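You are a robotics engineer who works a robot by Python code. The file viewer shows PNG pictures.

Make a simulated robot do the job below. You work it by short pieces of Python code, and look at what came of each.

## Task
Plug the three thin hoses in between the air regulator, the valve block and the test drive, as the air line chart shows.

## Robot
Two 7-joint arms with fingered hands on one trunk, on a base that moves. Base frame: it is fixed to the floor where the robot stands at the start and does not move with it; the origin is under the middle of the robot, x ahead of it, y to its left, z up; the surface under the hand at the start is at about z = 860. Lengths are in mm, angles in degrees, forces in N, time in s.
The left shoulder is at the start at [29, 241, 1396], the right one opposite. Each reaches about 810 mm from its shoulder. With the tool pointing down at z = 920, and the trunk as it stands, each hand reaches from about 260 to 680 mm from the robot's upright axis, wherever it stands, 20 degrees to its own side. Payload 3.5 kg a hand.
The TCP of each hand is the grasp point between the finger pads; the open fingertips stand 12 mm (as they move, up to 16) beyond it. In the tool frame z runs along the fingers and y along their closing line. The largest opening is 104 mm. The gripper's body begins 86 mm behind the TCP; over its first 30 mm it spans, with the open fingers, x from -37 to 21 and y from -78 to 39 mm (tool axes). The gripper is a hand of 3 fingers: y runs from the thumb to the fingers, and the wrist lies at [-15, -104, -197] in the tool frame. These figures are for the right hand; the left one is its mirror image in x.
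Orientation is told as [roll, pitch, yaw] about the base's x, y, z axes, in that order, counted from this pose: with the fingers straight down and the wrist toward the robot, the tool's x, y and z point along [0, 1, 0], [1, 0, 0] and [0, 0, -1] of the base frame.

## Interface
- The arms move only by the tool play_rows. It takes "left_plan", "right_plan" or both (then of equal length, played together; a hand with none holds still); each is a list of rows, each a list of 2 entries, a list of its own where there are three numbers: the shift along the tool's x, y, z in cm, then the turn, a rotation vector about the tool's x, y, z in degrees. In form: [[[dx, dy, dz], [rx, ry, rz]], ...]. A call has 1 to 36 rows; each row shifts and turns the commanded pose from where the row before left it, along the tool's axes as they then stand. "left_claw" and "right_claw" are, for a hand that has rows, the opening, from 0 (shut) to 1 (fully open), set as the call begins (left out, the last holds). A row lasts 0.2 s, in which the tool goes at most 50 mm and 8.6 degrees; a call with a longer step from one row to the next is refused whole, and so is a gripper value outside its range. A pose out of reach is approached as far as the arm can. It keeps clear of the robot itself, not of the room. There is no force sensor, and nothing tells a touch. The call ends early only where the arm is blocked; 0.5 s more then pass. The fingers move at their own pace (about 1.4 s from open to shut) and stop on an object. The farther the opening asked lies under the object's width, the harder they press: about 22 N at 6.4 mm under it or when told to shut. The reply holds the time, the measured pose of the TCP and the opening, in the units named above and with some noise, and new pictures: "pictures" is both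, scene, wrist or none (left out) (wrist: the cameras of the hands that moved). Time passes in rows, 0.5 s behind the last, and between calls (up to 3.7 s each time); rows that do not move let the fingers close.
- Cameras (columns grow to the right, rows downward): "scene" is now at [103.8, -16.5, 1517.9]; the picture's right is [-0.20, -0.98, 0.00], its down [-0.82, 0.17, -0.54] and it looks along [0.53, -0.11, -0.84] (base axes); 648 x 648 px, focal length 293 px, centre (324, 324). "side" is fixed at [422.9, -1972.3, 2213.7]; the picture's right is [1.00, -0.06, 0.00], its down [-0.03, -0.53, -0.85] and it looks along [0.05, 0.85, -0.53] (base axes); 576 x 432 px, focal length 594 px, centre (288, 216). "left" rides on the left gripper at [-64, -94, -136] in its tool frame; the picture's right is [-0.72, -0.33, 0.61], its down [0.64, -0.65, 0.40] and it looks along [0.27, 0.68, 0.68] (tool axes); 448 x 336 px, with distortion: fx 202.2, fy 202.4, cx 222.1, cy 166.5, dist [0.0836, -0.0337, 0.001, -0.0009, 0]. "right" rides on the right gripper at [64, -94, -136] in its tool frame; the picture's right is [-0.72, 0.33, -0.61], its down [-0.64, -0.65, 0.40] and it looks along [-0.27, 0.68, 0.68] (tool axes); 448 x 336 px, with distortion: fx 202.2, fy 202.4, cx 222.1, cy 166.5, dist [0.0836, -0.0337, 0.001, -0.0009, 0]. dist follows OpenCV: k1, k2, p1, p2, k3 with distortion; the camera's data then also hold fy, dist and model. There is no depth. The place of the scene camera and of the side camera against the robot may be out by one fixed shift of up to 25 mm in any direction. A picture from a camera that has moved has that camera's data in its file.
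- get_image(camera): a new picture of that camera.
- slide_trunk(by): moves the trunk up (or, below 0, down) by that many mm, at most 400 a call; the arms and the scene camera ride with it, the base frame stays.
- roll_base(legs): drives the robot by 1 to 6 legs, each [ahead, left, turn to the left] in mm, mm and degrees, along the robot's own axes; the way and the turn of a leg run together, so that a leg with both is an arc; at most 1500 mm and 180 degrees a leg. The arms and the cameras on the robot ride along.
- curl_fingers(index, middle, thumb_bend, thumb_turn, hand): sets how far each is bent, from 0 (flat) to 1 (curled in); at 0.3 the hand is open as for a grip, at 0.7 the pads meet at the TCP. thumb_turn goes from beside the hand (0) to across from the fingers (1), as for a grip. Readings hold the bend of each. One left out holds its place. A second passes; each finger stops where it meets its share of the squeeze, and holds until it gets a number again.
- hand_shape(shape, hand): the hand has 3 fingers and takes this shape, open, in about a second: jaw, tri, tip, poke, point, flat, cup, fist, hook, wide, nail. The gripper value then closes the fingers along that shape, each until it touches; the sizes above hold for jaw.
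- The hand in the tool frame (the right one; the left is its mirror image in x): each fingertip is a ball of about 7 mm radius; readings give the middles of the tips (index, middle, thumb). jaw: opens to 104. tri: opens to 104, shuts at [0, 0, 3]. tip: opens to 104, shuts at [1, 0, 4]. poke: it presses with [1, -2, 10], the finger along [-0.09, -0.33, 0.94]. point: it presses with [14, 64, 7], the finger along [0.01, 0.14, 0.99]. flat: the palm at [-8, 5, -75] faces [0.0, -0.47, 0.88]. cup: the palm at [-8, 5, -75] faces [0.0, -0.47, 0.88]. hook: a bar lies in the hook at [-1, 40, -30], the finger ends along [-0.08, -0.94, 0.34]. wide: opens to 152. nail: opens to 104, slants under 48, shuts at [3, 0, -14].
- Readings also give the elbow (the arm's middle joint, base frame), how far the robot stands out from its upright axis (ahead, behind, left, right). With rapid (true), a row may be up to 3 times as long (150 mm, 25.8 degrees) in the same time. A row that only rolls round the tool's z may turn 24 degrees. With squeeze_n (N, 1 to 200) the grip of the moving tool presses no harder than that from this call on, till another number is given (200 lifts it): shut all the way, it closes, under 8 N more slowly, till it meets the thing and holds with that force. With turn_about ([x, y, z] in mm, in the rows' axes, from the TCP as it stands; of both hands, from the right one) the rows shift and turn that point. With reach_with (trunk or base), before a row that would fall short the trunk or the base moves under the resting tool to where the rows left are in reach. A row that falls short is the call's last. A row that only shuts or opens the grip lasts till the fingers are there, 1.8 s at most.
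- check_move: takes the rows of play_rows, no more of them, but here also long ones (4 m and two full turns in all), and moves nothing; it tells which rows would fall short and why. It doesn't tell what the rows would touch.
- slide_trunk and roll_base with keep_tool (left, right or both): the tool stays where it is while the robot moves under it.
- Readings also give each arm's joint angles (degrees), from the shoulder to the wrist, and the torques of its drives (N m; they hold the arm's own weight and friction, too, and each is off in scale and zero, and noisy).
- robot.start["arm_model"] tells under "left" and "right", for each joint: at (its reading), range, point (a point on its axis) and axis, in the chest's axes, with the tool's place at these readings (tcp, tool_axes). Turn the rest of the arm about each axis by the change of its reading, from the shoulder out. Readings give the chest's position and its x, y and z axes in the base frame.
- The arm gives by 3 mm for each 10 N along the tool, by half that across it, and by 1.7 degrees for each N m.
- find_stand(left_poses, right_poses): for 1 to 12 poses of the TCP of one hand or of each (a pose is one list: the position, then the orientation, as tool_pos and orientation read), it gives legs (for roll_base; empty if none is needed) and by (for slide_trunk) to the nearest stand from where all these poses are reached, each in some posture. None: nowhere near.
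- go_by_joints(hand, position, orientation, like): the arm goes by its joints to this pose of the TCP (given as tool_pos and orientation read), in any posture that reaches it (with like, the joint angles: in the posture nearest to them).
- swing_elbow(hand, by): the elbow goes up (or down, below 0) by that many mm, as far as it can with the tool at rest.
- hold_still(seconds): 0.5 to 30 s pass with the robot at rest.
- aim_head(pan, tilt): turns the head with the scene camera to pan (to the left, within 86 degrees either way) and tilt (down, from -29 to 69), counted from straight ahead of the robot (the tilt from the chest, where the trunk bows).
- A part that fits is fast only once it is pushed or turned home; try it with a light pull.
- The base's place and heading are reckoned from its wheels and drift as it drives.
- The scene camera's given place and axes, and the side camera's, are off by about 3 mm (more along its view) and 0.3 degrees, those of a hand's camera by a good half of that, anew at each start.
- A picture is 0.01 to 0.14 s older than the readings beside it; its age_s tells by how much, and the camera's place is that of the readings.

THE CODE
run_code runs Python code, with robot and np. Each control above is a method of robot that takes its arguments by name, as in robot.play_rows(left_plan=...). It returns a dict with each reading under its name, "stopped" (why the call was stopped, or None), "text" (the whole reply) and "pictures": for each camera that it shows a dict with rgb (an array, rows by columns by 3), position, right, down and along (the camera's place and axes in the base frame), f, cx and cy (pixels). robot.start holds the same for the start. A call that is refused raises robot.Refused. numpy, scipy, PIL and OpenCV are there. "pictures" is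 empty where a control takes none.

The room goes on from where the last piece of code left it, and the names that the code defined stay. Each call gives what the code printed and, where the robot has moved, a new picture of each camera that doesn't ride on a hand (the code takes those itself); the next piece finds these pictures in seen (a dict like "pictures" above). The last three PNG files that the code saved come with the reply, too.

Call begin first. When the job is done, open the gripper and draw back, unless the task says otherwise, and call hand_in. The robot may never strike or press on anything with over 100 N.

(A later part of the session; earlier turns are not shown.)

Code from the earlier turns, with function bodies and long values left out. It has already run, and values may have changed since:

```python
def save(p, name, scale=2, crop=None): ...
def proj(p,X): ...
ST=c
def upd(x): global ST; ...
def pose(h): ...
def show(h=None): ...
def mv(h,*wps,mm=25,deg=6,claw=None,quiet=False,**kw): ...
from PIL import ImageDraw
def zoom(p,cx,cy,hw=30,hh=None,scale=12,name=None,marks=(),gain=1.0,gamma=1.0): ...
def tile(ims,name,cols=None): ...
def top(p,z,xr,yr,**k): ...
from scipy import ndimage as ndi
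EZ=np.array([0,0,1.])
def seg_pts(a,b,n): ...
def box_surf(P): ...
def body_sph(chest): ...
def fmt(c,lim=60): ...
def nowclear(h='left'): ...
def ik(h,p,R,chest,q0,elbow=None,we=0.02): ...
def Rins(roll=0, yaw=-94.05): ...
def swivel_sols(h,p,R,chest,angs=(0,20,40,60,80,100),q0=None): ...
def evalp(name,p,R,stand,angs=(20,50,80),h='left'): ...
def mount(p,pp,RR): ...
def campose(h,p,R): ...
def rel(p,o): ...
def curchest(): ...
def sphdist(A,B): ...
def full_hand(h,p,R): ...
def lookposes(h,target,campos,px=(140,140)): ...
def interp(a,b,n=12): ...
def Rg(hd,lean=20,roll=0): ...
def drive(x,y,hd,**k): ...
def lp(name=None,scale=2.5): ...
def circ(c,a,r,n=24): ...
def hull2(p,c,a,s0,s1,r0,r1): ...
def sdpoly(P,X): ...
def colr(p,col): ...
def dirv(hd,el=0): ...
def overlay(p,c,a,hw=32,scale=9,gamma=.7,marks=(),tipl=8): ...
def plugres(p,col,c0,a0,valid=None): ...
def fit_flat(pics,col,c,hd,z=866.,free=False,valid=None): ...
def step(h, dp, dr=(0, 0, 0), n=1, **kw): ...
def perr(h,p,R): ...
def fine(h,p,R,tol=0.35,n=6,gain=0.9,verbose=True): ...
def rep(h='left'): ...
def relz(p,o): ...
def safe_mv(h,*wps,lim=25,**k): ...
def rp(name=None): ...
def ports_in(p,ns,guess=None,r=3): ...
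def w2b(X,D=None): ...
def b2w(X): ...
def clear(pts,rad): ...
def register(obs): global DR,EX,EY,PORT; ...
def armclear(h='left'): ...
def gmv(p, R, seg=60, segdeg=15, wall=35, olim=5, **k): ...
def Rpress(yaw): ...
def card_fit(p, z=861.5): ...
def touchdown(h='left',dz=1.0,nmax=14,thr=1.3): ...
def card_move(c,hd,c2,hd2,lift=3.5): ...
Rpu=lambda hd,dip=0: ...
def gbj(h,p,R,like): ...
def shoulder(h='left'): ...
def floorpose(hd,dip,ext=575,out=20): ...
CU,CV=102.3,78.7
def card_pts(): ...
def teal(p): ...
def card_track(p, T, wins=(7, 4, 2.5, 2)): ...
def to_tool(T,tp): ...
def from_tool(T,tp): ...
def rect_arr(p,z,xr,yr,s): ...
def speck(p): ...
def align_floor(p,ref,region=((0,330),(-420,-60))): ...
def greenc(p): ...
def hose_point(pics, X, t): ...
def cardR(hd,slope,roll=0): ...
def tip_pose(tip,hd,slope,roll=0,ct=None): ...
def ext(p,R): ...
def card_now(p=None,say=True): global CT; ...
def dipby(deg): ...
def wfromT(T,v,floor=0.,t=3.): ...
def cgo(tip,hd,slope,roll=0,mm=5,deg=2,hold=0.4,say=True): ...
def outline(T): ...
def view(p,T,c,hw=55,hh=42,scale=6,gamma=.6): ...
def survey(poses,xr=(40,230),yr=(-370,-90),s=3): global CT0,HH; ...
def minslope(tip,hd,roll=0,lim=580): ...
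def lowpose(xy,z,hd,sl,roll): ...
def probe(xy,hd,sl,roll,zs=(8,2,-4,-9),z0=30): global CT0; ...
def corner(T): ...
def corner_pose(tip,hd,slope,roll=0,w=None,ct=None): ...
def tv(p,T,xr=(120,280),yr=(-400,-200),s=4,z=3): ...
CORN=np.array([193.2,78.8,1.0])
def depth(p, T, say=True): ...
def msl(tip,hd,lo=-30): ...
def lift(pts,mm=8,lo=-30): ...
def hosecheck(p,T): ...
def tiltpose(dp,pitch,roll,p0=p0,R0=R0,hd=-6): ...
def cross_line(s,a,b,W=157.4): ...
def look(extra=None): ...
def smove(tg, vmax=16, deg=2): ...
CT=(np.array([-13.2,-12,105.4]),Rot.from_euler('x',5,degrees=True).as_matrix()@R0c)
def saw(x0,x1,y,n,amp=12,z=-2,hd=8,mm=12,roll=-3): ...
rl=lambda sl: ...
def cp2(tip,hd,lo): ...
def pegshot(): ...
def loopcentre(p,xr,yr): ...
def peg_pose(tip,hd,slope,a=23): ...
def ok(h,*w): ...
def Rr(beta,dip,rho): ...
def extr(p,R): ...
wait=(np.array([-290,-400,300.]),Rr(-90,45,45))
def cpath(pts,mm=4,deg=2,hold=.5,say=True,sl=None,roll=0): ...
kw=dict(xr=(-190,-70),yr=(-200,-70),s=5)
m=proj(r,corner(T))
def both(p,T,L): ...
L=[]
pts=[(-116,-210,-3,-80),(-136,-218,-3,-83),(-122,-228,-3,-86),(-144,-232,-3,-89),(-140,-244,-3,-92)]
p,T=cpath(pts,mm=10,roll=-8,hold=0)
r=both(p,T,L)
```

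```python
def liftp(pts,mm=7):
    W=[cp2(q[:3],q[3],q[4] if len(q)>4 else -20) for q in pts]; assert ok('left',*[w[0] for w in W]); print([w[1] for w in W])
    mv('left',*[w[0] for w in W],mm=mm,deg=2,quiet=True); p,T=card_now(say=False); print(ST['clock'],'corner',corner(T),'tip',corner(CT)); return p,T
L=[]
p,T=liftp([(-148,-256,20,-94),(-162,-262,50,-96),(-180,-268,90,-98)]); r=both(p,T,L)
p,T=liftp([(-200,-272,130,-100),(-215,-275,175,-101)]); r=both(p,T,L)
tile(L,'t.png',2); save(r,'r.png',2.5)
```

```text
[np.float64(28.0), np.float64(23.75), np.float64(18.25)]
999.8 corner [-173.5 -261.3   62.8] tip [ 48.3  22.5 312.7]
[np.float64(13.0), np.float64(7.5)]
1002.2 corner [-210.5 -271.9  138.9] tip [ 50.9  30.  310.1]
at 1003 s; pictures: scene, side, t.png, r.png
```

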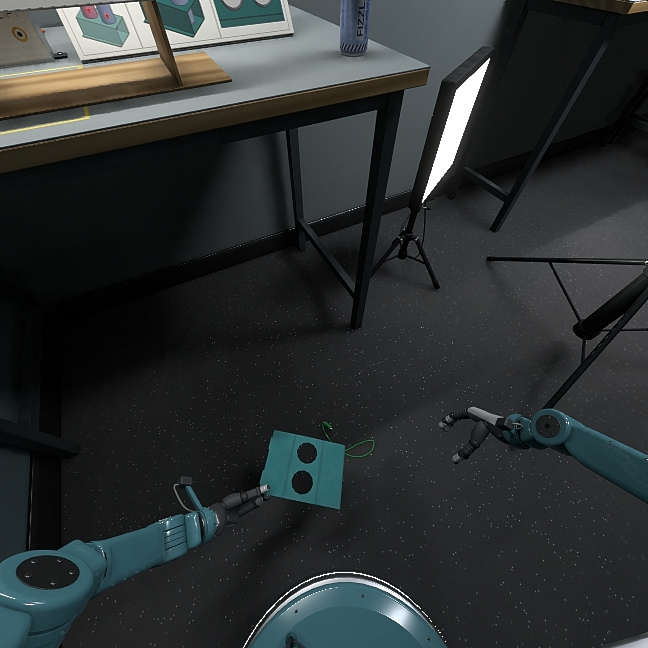

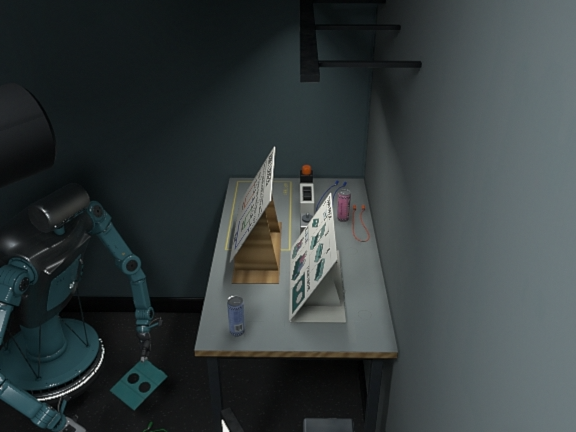

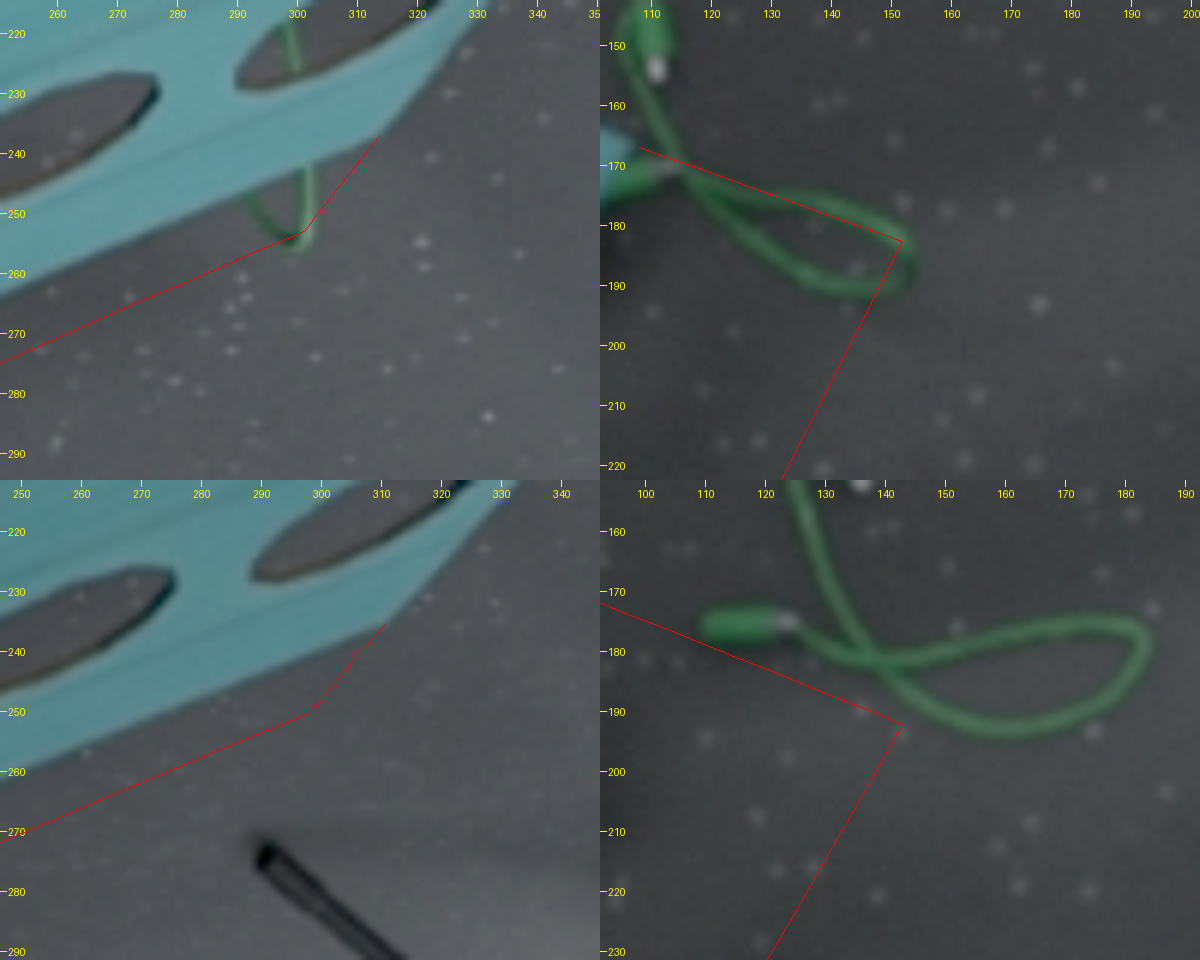

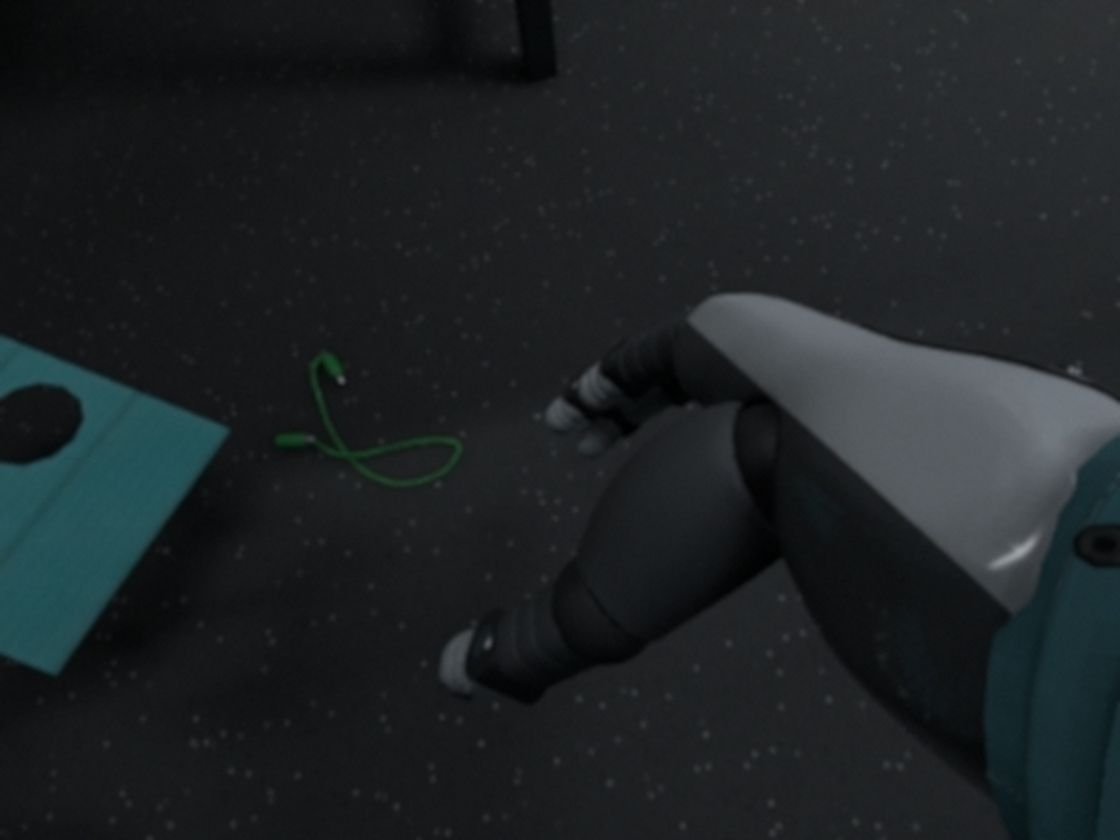

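```python
p,T=card_now(); CT0=CT
HH=[]
for q in [(-150,-440,215,-85,12),(-30,-410,215,-72,14),(-200,-150,60,-85,27),(-60,-130,60,-70,27)]:
    if q[1]<-400 and pose('right')[0][0]>-380:
        w=(np.array([-420,-470,330.]),Rr(-90,45,45)); assert ok('right',w); mv('right',w,mm=30,quiet=True)
    if ok('left',corner_pose(q[:3],q[3],q[4])):
        p,T=cpath([q],mm=18,deg=3); HH.append(p)
w=(np.array([-290,-400,280.]),Rr(-90,50,30)); assert ok('right',w); mv('right',w,mm=30,quiet=True); HH.append(rp())
HH=[align_floor(q,HH[0],((-350,100),(-400,50))) for q in HH]
tile([top(q,3,(-220,0),(-320,-60),s=2.5,grid=20,gamma=.6) for q in HH],'t.png',3)
```

```text
t 1002.2 near [  1.5  -9.4 -19. ] far [ -3.3  19.2 237.5] TIP [-154.9 -201.9  157.5] slope 14.9 ny -0.26 107 0.27 ext 575
t 1008.0 corner [-149.3 -444.1  219.6] sl 12 edges u 0.17 v 0.09 near [  2.5  -8.2 -18.9] tip [ 52.3  28.1 310.3]
t 1010.0 corner [ -25.3 -412.4  222. ] sl 14 edges u 0.20 v 0.11 near [  2. -11. -17.] tip [ 51.1  23.9 312.4]
t 1014.1 corner [-198.8 -157.9   71.7] sl 27 edges u 0.38 v 0.20 near [  1.6 -10.4 -16.1] tip [ 51.2  19.3 313.8]
t 1016.1 corner [ -57.9 -135.3   69.6] sl 27 edges u 0.38 v 0.20 near [ -0.2  -9.1 -18.8] tip [ 48.4  20.4 311.2]
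align 166 [-0. -0.  0.  0.  0. -0.]
align 105 [-1.66 -1.6   1.01  0.01  0.06  0.15]
align 60 [-1.93 -2.07 -0.38  0.    0.08  0.11]
align 50 [-1.05 -1.03 -0.08 -0.01  0.19  0.22]
align 96 [-2.36  2.48 -1.86 -0.03  0.13  0.09]
at 1018 s; pictures: scene, side, t.png
```

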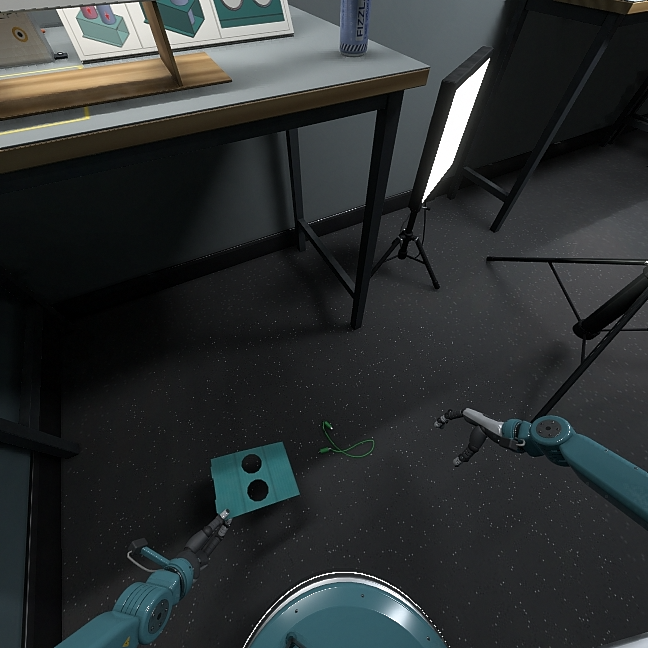

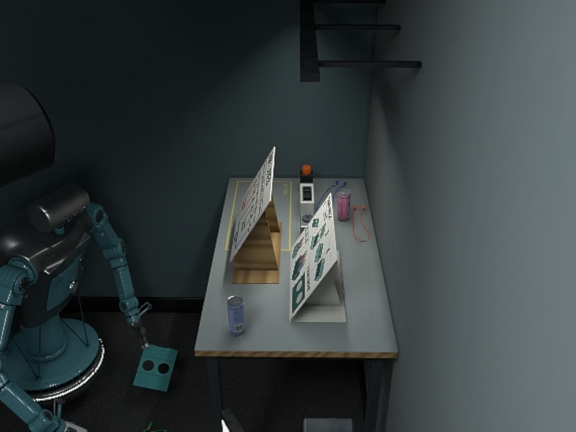

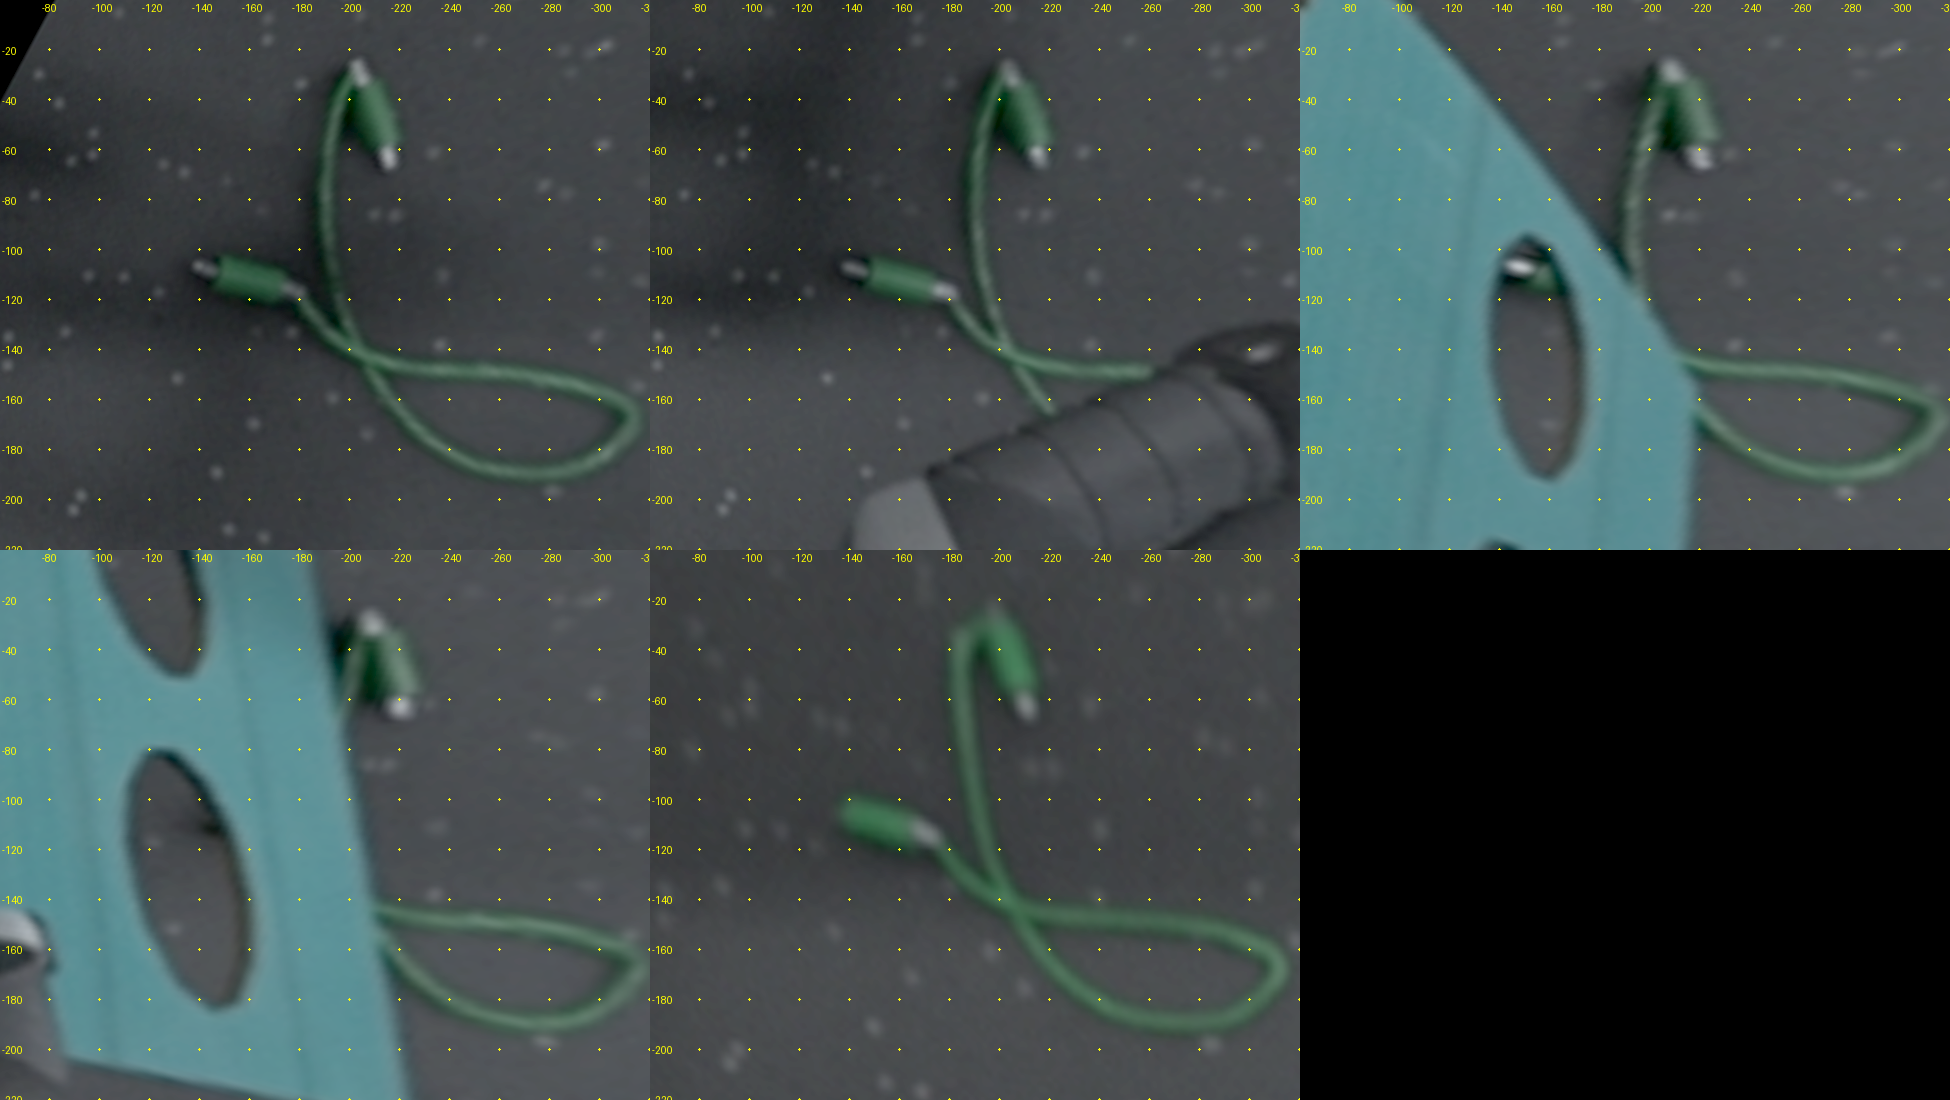

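```python
pts=[(-32,-196),(-42,-192),(-55,-189),(-70,-188),(-85,-189),(-100,-190),(-115,-193),(-128,-198),(-155,-212),(-167,-221),(-178,-235),(-186,-252),(-190,-270),(-189,-285),(-184,-299),(-176,-308),(-167,-313),(-159,-305),(-153,-290),(-149,-270),(-148,-245),(-146,-222),(-134,-194),(-124,-185)]
for i,q in enumerate(pts):
    t=np.r_[np.subtract(pts[min(i+1,len(pts)-1)],pts[max(i-1,0)]),0]
    X,n,r=hose_point(HH,(*q,5),t); print(X,n,r)
```

```text
[ -33.1 -198.7    5. ] 1 [-0.]
[ -42. -192.    5.] 0 []
[ -54.9 -188.5   11.6] 4 [ 0.1  0.2 -0.3 -0.2]
[ -70.  -187.9    8. ] 3 [-0.  0.  0.]
[ -85.  -188.8    5.7] 3 [-0.1  0.1  0. ]
[ -99.9 -191.     3.9] 2 [ 0. -0.]
[-114.8 -193.8    2.9] 3 [ 0.1 -0.1 -0. ]
[-131.4 -190.8   10.4] 2 [-0.3  0.3]
[-150.8 -219.1   -7.8] 2 [ 0.3 -0.3]
[-166.4 -221.6    2.8] 2 [ 0. -0.]
[-178.2 -234.9    3.9] 4 [ 0.1  0.  -0.  -0.1]
[-186.8 -251.7    5.2] 4 [ 0.   0.1 -0.1 -0. ]
[-189.2 -270.1    2.6] 4 [ 0.1  0.  -0.2  0. ]
[-188.7 -284.9    2.6] 4 [ 0.1 -0.  -0.  -0. ]
[-183.5 -298.7    2.7] 4 [-0.  0. -0.  0.]
[-175.8 -307.8    3.6] 4 [ 0.1 -0.  -0.  -0. ]
[-167.4 -310.9    4.4] 4 [-0. -0.  0.  0.]
[-159.7 -304.6    4.1] 4 [-0.1 -0.   0.1  0.1]
[-154.  -289.7    3.8] 4 [-0.1 -0.  -0.1  0.2]
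[-150.3 -269.9    3.7] 4 [ 0.1 -0.  -0.1  0.1]
[-148.6 -245.     4.5] 5 [-0.1  0.   0.   0.  -0. ]
[-147.  -221.7    4.5] 3 [ 0. -0. -0.]
[-133.5 -194.3    4.9] 2 [-0.  0.]
[-115.1 -194.9  -27.4] 2 [-0.4  0.4]
at 1018 s; pictures: none, as the robot has not moved
```

```python
q=(20,-300,170,-80,16); assert ok('left',corner_pose(q[:3],q[3],q[4])); p,T=cpath([q],mm=20,deg=3)
w=(np.array([-380,-430,300.]),Rr(-90,50,30)); assert ok('right',w); mv('right',w,mm=30,quiet=True)
r=drive(-440,62,-19.3,keep_tool='left'); print(r['stopped'],shoulder(),shoulder('right'))
p,T=card_now(); CT0=CT
r=rp()
tile([top(q,5,(-220,0),(-320,-60),s=3,grid=20,gamma=.6) for q in (p,r)],'t.png',2)
for hd in (-85,-92,-100):
    tip=(-72,-175,-3); sl=minslope(tip,hd,-6); 
    if sl: print(hd,sl,ok('left',corner_pose((-50,-200,80),hd,sl,-6),corner_pose((-72,-165,40),hd,sl,-6),corner_pose(tip,hd,sl,-6),corner_pose((-90,-215,-3),hd,minslope((-90,-215,-3),hd,-6),-6),corner_pose((-130,-230,250),hd,0,0)))
```

```text
t 1020.8 corner [  22.5 -302.5  178.4] sl 16 edges u 0.23 v 0.11 near [  2.5  -9.2 -19.7] tip [ 50.4  22.6 310.2]
left [-26.9, 4.8, 250.4] [7.4, 80.5, 116.9] w 0.0 q [24.4, 23.8, -60.4, 64.7, -129.3, -1.3, -36.2] elb [-152.7, 330.7, 610.0]
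right [-228.6, -424.1, 299.3] [36.0, 18.6, -23.6] w 84.1 q [3.5, 46.1, -10.5, 67.5, 113.4, -38.3, -36.1] elb [-460.3, -406.0, 691.8]
 base [-437.1, 66.3, -18.8] chest [-274.1, 10.3, 905.0] [0.8332, -0.2839, -0.4745] out [430.0, 240.0, 416.0, 577.0] t 1025.4
None [-180.1  232.3  895.6] [-335.1 -223.   895.7]
t 1025.4 near [  1.3  -8.1 -18.5] far [ -0.5  10.7 239. ] TIP [  51.1 -215.8  200.7] slope 13.9 ny -0.24 108 0.26 ext 521
-85 28.5 True
-92 29.25 True
-100 31.0 True
at 1025 s; pictures: scene, side, t.png
```

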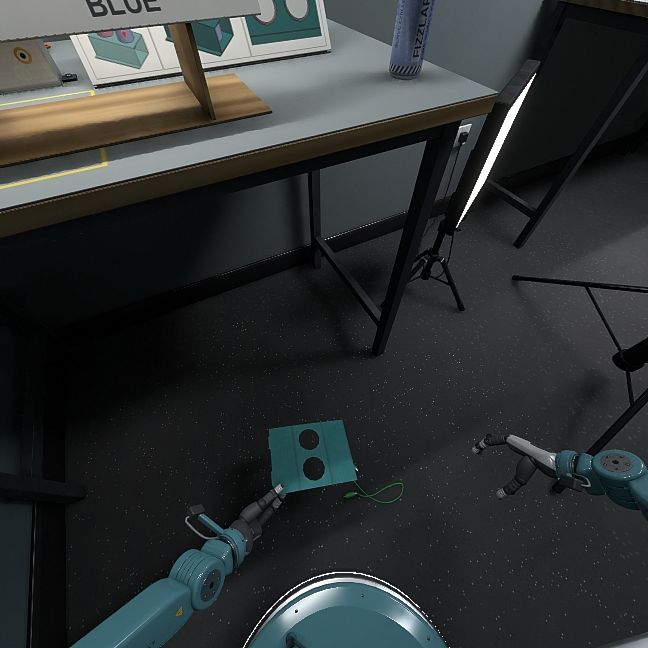

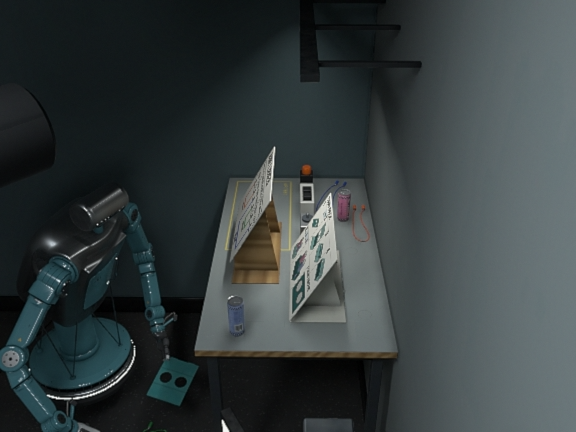

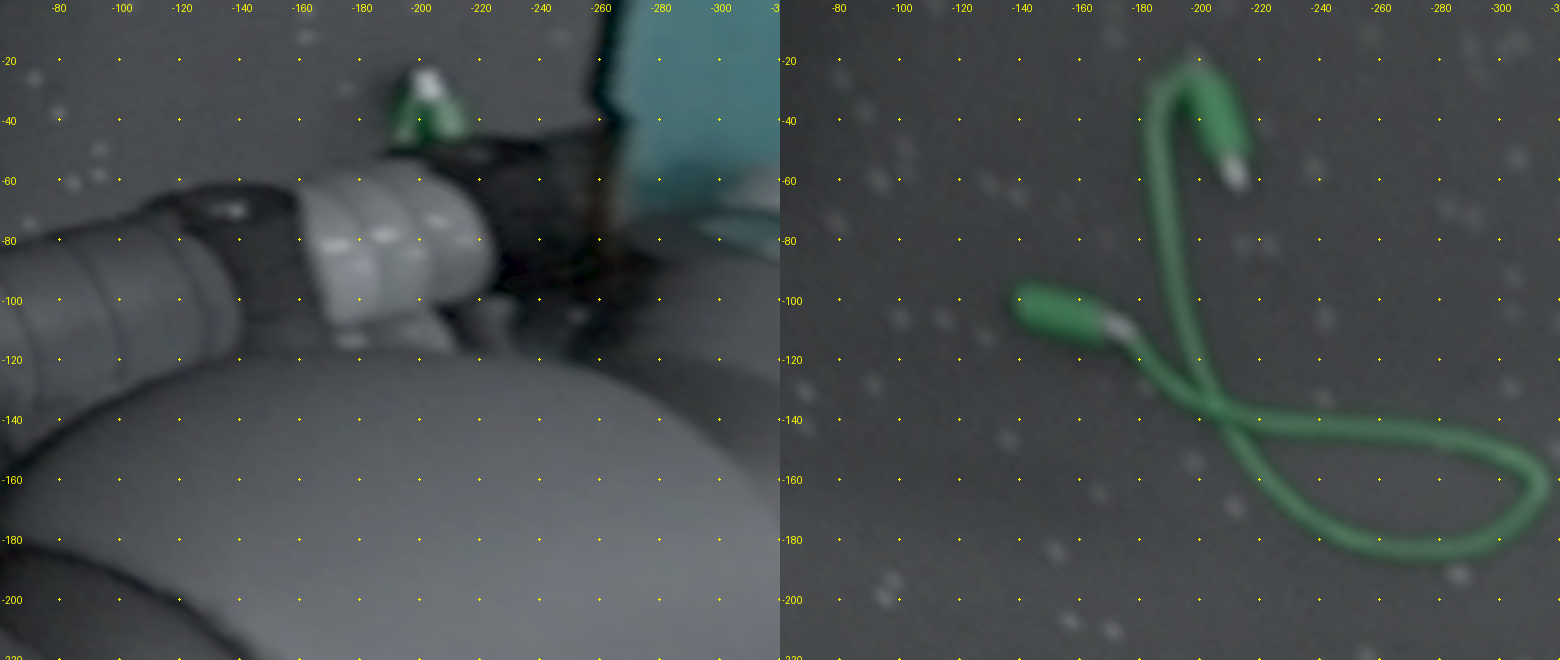

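```python
L=[]
p,T=cpath([(-40,-210,80,-90),(-66,-165,35,-92)],mm=15,deg=3,roll=-8); CT0=CT
p,T=cpath([(-66,-168,12,-92)],mm=6,roll=-8)
p,T=cpath([(-66,-168,-4,-92)],mm=4,roll=-8); r=both(p,T,L)
p,T=cpath([(-70,-195,-4,-92),(-78,-210,-4,-92)],mm=4,roll=-8,hold=0); r=both(p,T,L)
p,T=cpath([(-80,-218,22,-92)],mm=4,roll=-8,hold=0); r=both(p,T,L)
tile(L,'t.png',2)
```

```text
t 1028.6 corner [ -64.9 -166.7   34.3] sl 27 edges u 0.35 v 0.32 near [  2.7  -7.8 -17.5] tip [ 52.7  17.1 312.7]
t 1030.2 corner [ -63.8 -169.5   13.8] sl 27.25 edges u 0.34 v 0.32 near [  2.5  -9.6 -16.7] tip [ 51.4  15.2 313.6]
t 1031.5 corner [ -66.1 -174.1    5.5] sl 29.25 edges u 0.34 v 0.33 near [  2.6  -7.3 -17.5] tip [ 54.6   5.4 313.1]
t 1034.3 corner [ -69.5 -217.2    6.5] sl 29.25 edges u 0.34 v 0.32 near [  2.7  -8.1 -18.2] tip [ 46.3   1.9 313.7]
t 1035.6 corner [ -75.  -220.3   26.7] sl 27 edges u 0.32 v 0.32 near [  1.   -8.  -18.2] tip [ 47.9   8.6 312.9]
at 1036 s; pictures: scene, side, t.png
```

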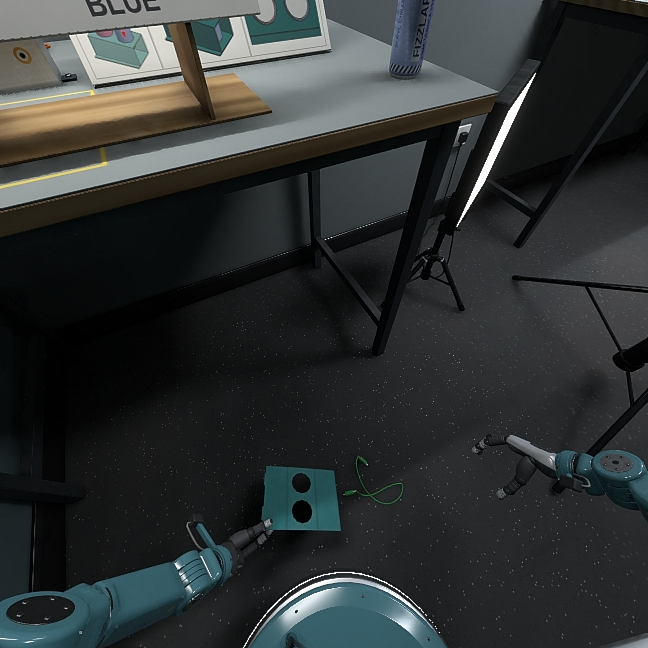

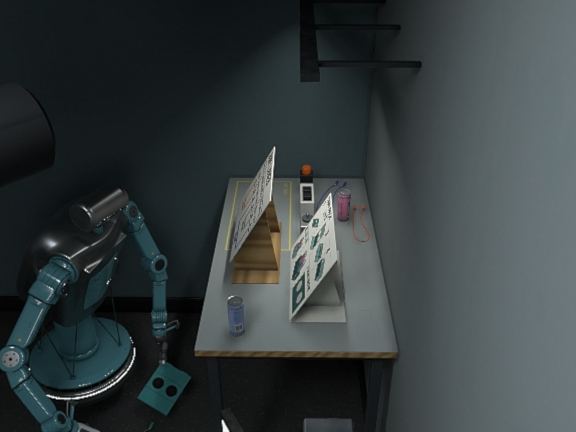

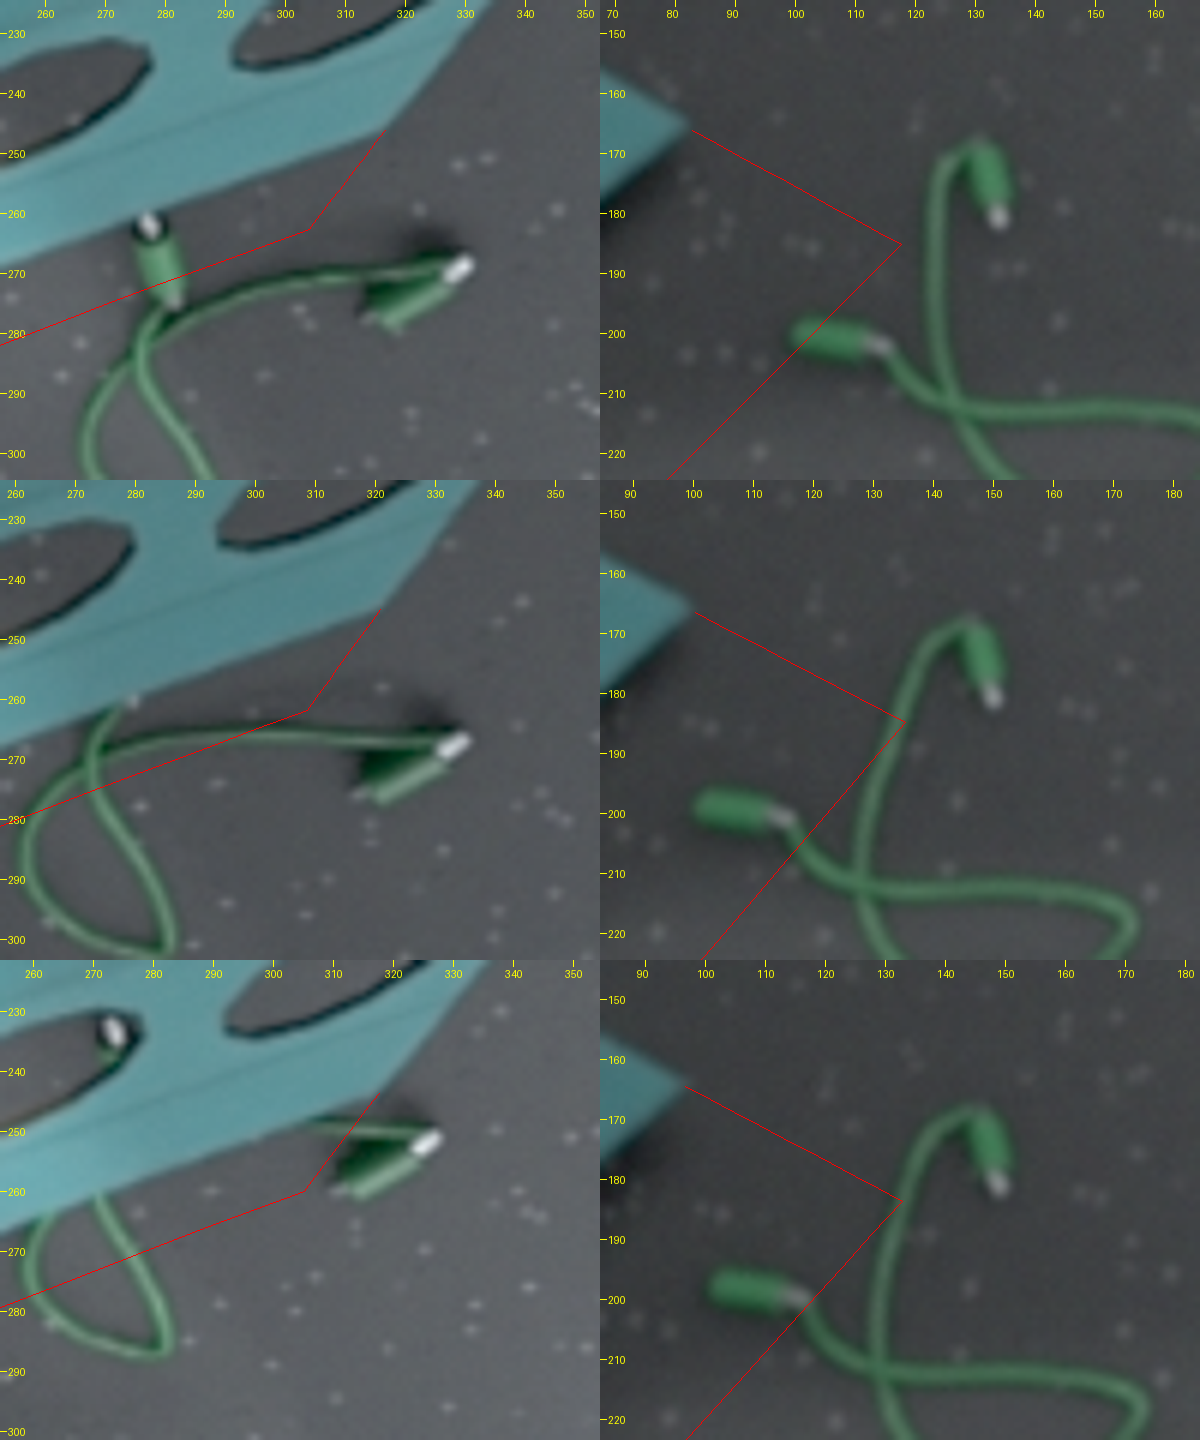

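```python
HH=[]
for q in [(-70,-140,55,-88,27),(40,-150,60,-75,27),(-110,-450,215,-90,12)]:
    if q[1]<-400:
        HH.append(rp())
        w=(np.array([-330,-480,330.]),Rr(-90,50,30)); assert ok('right',w); mv('right',w,mm=30,quiet=True); HH.append(rp())
    if ok('left',corner_pose(q[:3],q[3],q[4])):
        p,T=cpath([q],mm=18,deg=3); HH.append(p)
HH=HH[::-1]
HH=[align_floor(q,HH[0],((-350,100),(-400,50))) for q in HH]
tile([top(q,3,(-210,-10),(-330,-110),s=3,grid=20,gamma=.6) for q in HH],'t.png',3)
def skel(p,xr,yr,step=14):
    # points along the hose from a top view
    s_=2; im=np.array(top(p,3,xr,yr,s=s_,grid=1000,gamma=1)).astype(float); G=ndi.gaussian_filter(im[...,1]-(im[...,0]+im[...,2])/2,1.5)
    H=[ndi.gaussian_filter(G,2.5,order=o) for o in((2,0),(1,1),(0,2))]; out=[]
    tr=H[0]+H[2]; df=np.sqrt((H[0]-H[2])**2+4*H[1]**2); lam=(tr-df)/2; m=(lam<.45*np.percentile(lam,.5))&(G>8)
    yy,xx=np.nonzero(m); o=np.argsort(lam[m])
    for k in o:
        q=np.array([max(xr)-yy[k]/s_,max(yr)-xx[k]/s_])
        if all(np.linalg.norm(q-a[0])>step for a in out):
            w_,v_=np.linalg.eigh([[H[0][yy[k],xx[k]],H[1][yy[k],xx[k]]],[H[1][yy[k],xx[k]],H[2][yy[k],xx[k]]]]); out.append((q,v_[:,1]))
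    return out
for q,t in sorted(skel(HH[0],(-210,-10),(-330,-110)),key=lambda a:-a[0][0]):
    X,n,r=hose_point(HH,(*q,4),(*t,0))
    if n>=3: print(X,n,np.abs(r).max())
```

```text
t 1037.8 corner [ -69.5 -141.7   61.5] sl 27 edges u 0.38 v 0.21 near [  3.5  -7.4 -20. ] tip [ 51.4  10.6 311. ]
t 1039.6 corner [  42.8 -151.9   64.6] sl 27 edges u 0.38 v 0.21 near [  3.7  -8.4 -16.7] tip [ 50.8   9.1 314.3]
t 1045.2 corner [-109.5 -452.9  220.8] sl 12 edges u 0.15 v 0.11 near [  3.9  -7.8 -15.9] tip [ 52.7   9.2 315. ]
align 175 [-0. -0.  0. -0.  0. -0.]
align 75 [ 0.48  1.37 -2.65 -0.09 -0.06 -0.05]
align 82 [-0.44  1.62 -3.21 -0.27  0.06 -0.1 ]
align 53 [-0.09 -2.88 -1.91 -0.18 -0.03  0.09]
align 58 [-0.76 -0.51 -0.79  0.04  0.22  0.06]
[ -37.6 -243.7    6.2] 4 0.32
[ -47.6 -219.2   12.2] 4 0.19
[ -60.6 -253.5    8.7] 4 0.37
[ -60.6 -213.9    9.4] 4 0.01
[ -76.1 -209.4    5.9] 4 0.1
[ -98.5 -205.9    4. ] 4 0.06
[-103.  -153.4    8.6] 3 0.06
[-106.6 -167.8    7.8] 3 0.06
[-121.2 -184.4    7.6] 3 0.03
[-122.  -206.     2.8] 3 0.04
[-131.8 -194.3    9.6] 4 0.19
[-137.3 -207.8    1.8] 4 0.52
[-144.7 -229.     6.6] 5 0.08
[-145.9 -244.5    5.8] 5 0.08
[-147.6 -264.     6.2] 5 0.07
[-151.9 -285.9    8.9] 5 0.11
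[-154.9 -215.7    2.8] 5 0.11
[-155.8 -299.6    5.8] 5 0.11
[-164.4 -309.8    5. ] 5 0.16
[-167.  -222.9    3.3] 5 0.07
[-177.3 -232.8    3.4] 5 0.06
at 1045 s; pictures: scene, side, t.png
```

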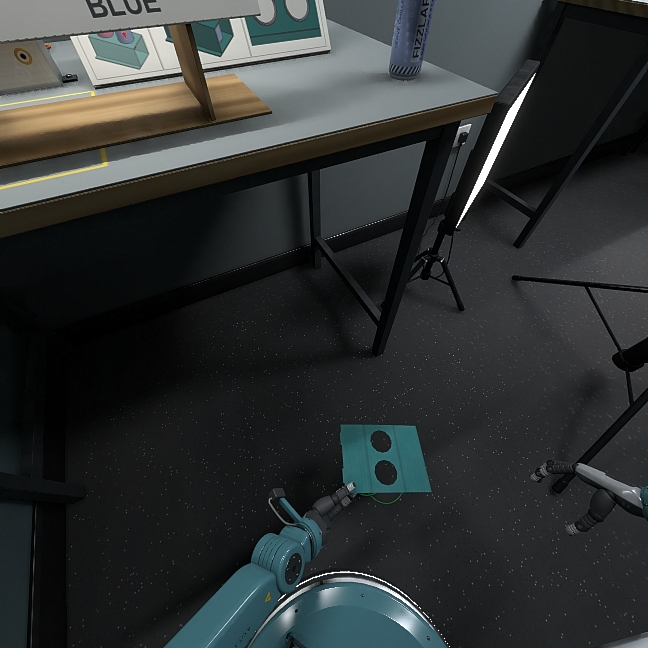

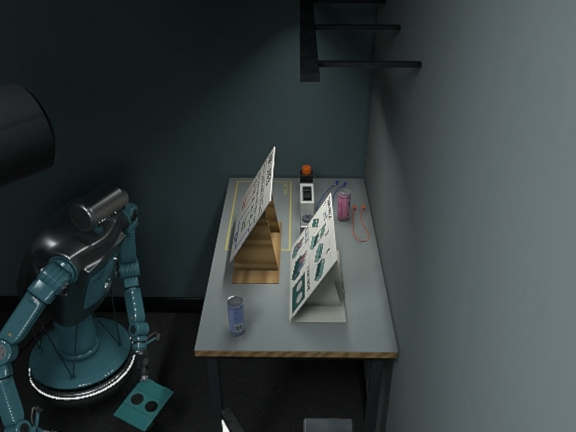

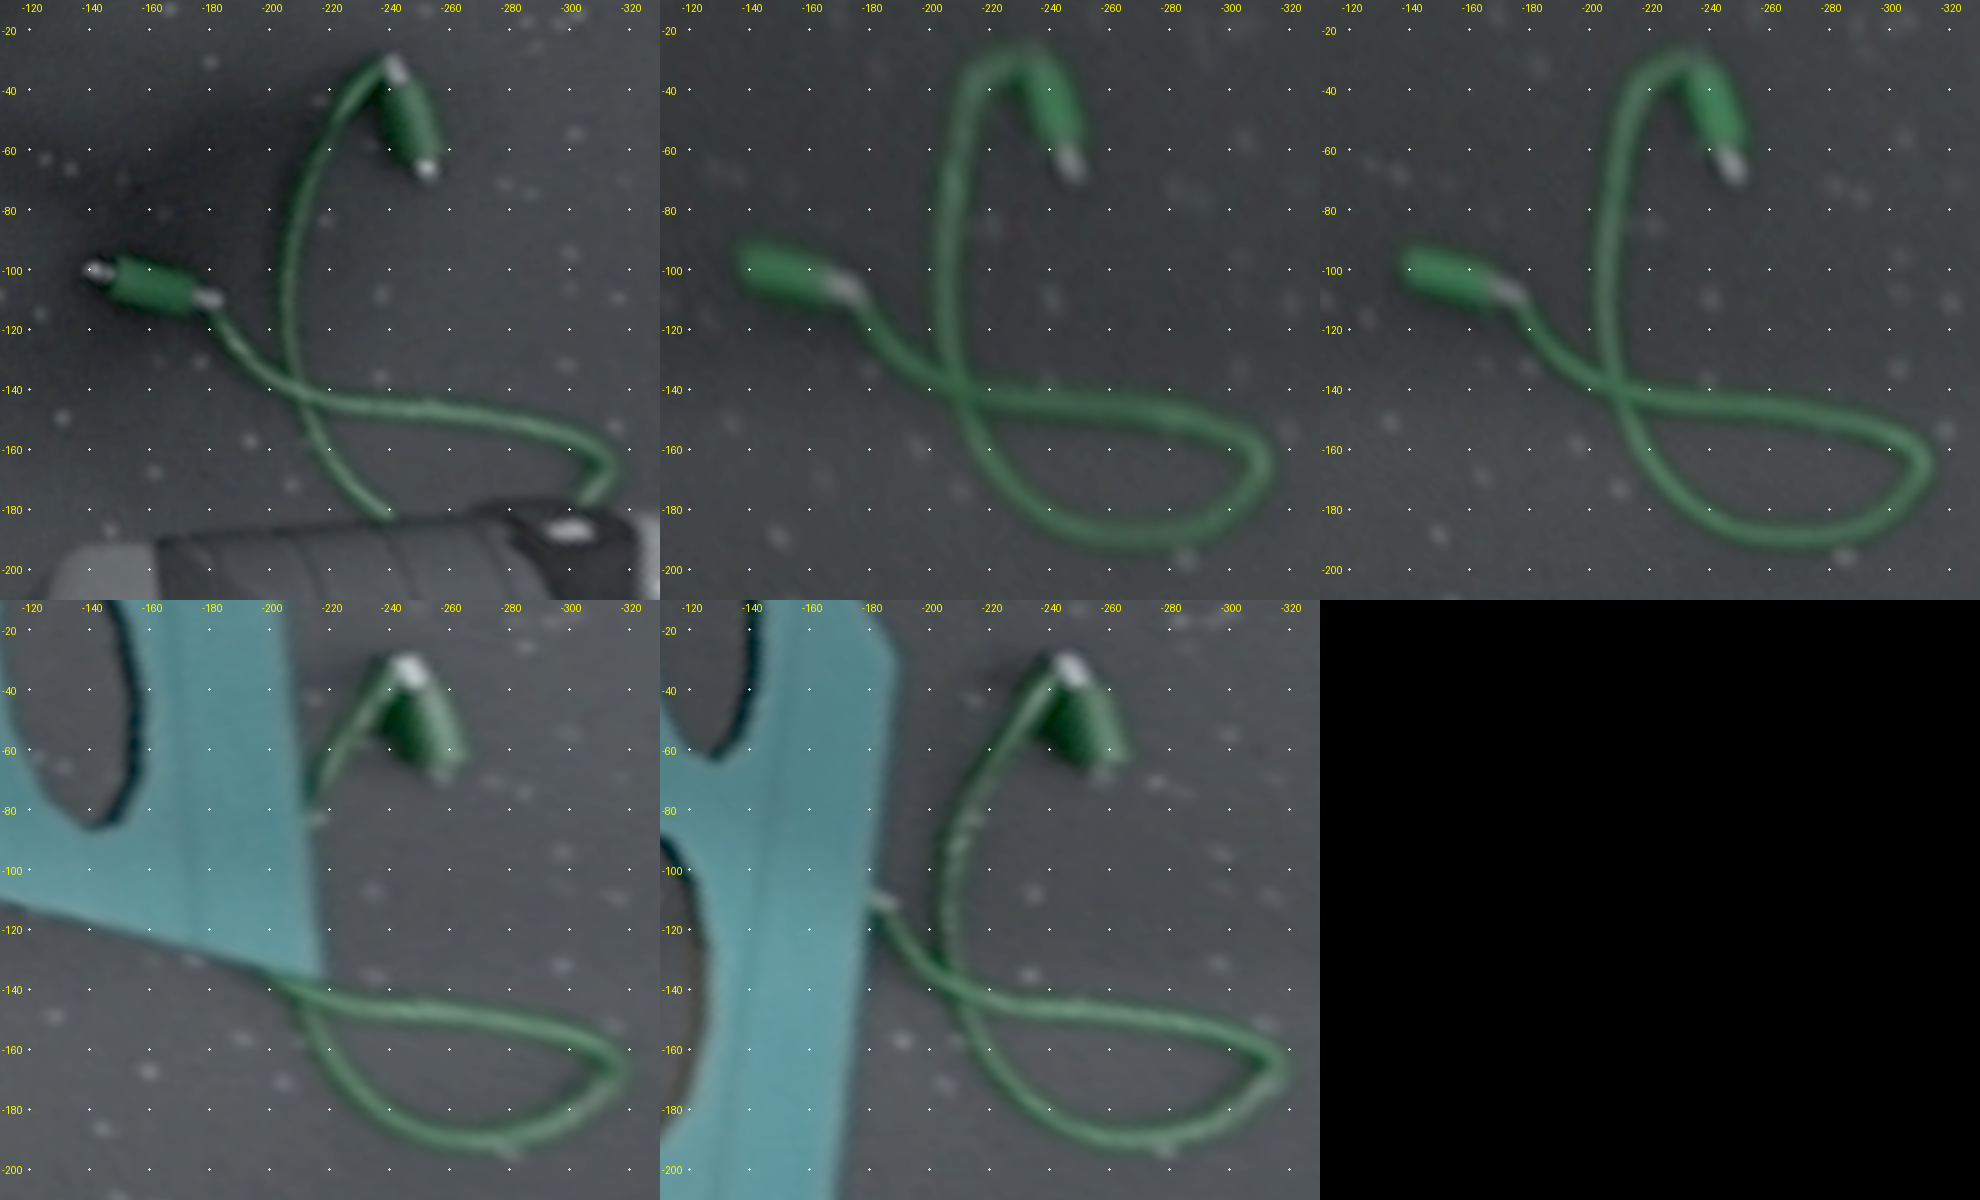

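```python
L=[]
p,T=cpath([(-60,-250,90,-98),(-46,-198,35,-103)],mm=18,deg=3,roll=-8); CT0=CT
w=(np.array([-230,-420,290.]),Rr(-90,50,30)); assert ok('right',w); mv('right',w,mm=30,quiet=True)
p,T=cpath([(-46,-198,14,-103)],mm=6,roll=-8)
p,T=cpath([(-46,-198,-2,-103)],mm=4,roll=-8); r=both(p,T,L); e=corner(T)-[-46,-198,0]; e[2]=0; print(e)
p,T=cpath([tuple(np.array([-54,-232,-2])-e)+(-103,)],mm=4,roll=-8,hold=0); r=both(p,T,L)
p,T=cpath([tuple(np.array([-58,-240,22])-e)+(-103,)],mm=4,roll=-8,hold=0); r=both(p,T,L)
tile(L,'t.png',2)
```

```text
t 1049.6 corner [ -42.  -202.8   41.7] sl 28.0 edges u 0.33 v 0.33 near [  1.2  -7.  -17.7] tip [ 49.2   6.9 313.4]
t 1052.5 corner [ -49.  -197.9   16.4] sl 30.25 edges u 0.38 v 0.34 near [  1.8  -7.1 -19. ] tip [ 50.1   4.7 312.1]
t 1054.1 corner [ -49.1 -202.8    5.5] sl 32.5 edges u 0.39 v 0.34 near [  4.   -6.9 -17.7] tip [ 52.   -4.5 313.7]
[-3.1 -4.8  0. ]
t 1055.9 corner [ -49.8 -231.6    5.3] sl 32.75 edges u 0.40 v 0.35 near [  3.4  -6.9 -17.8] tip [ 48.6  -3.2 314. ]
t 1056.9 corner [ -52.2 -237.7   25.2] sl 29.0 edges u 0.36 v 0.32 near [  2.3  -7.3 -17.8] tip [ 45.5  -2.  314.2]
at 1057 s; pictures: scene, side, t.png
```

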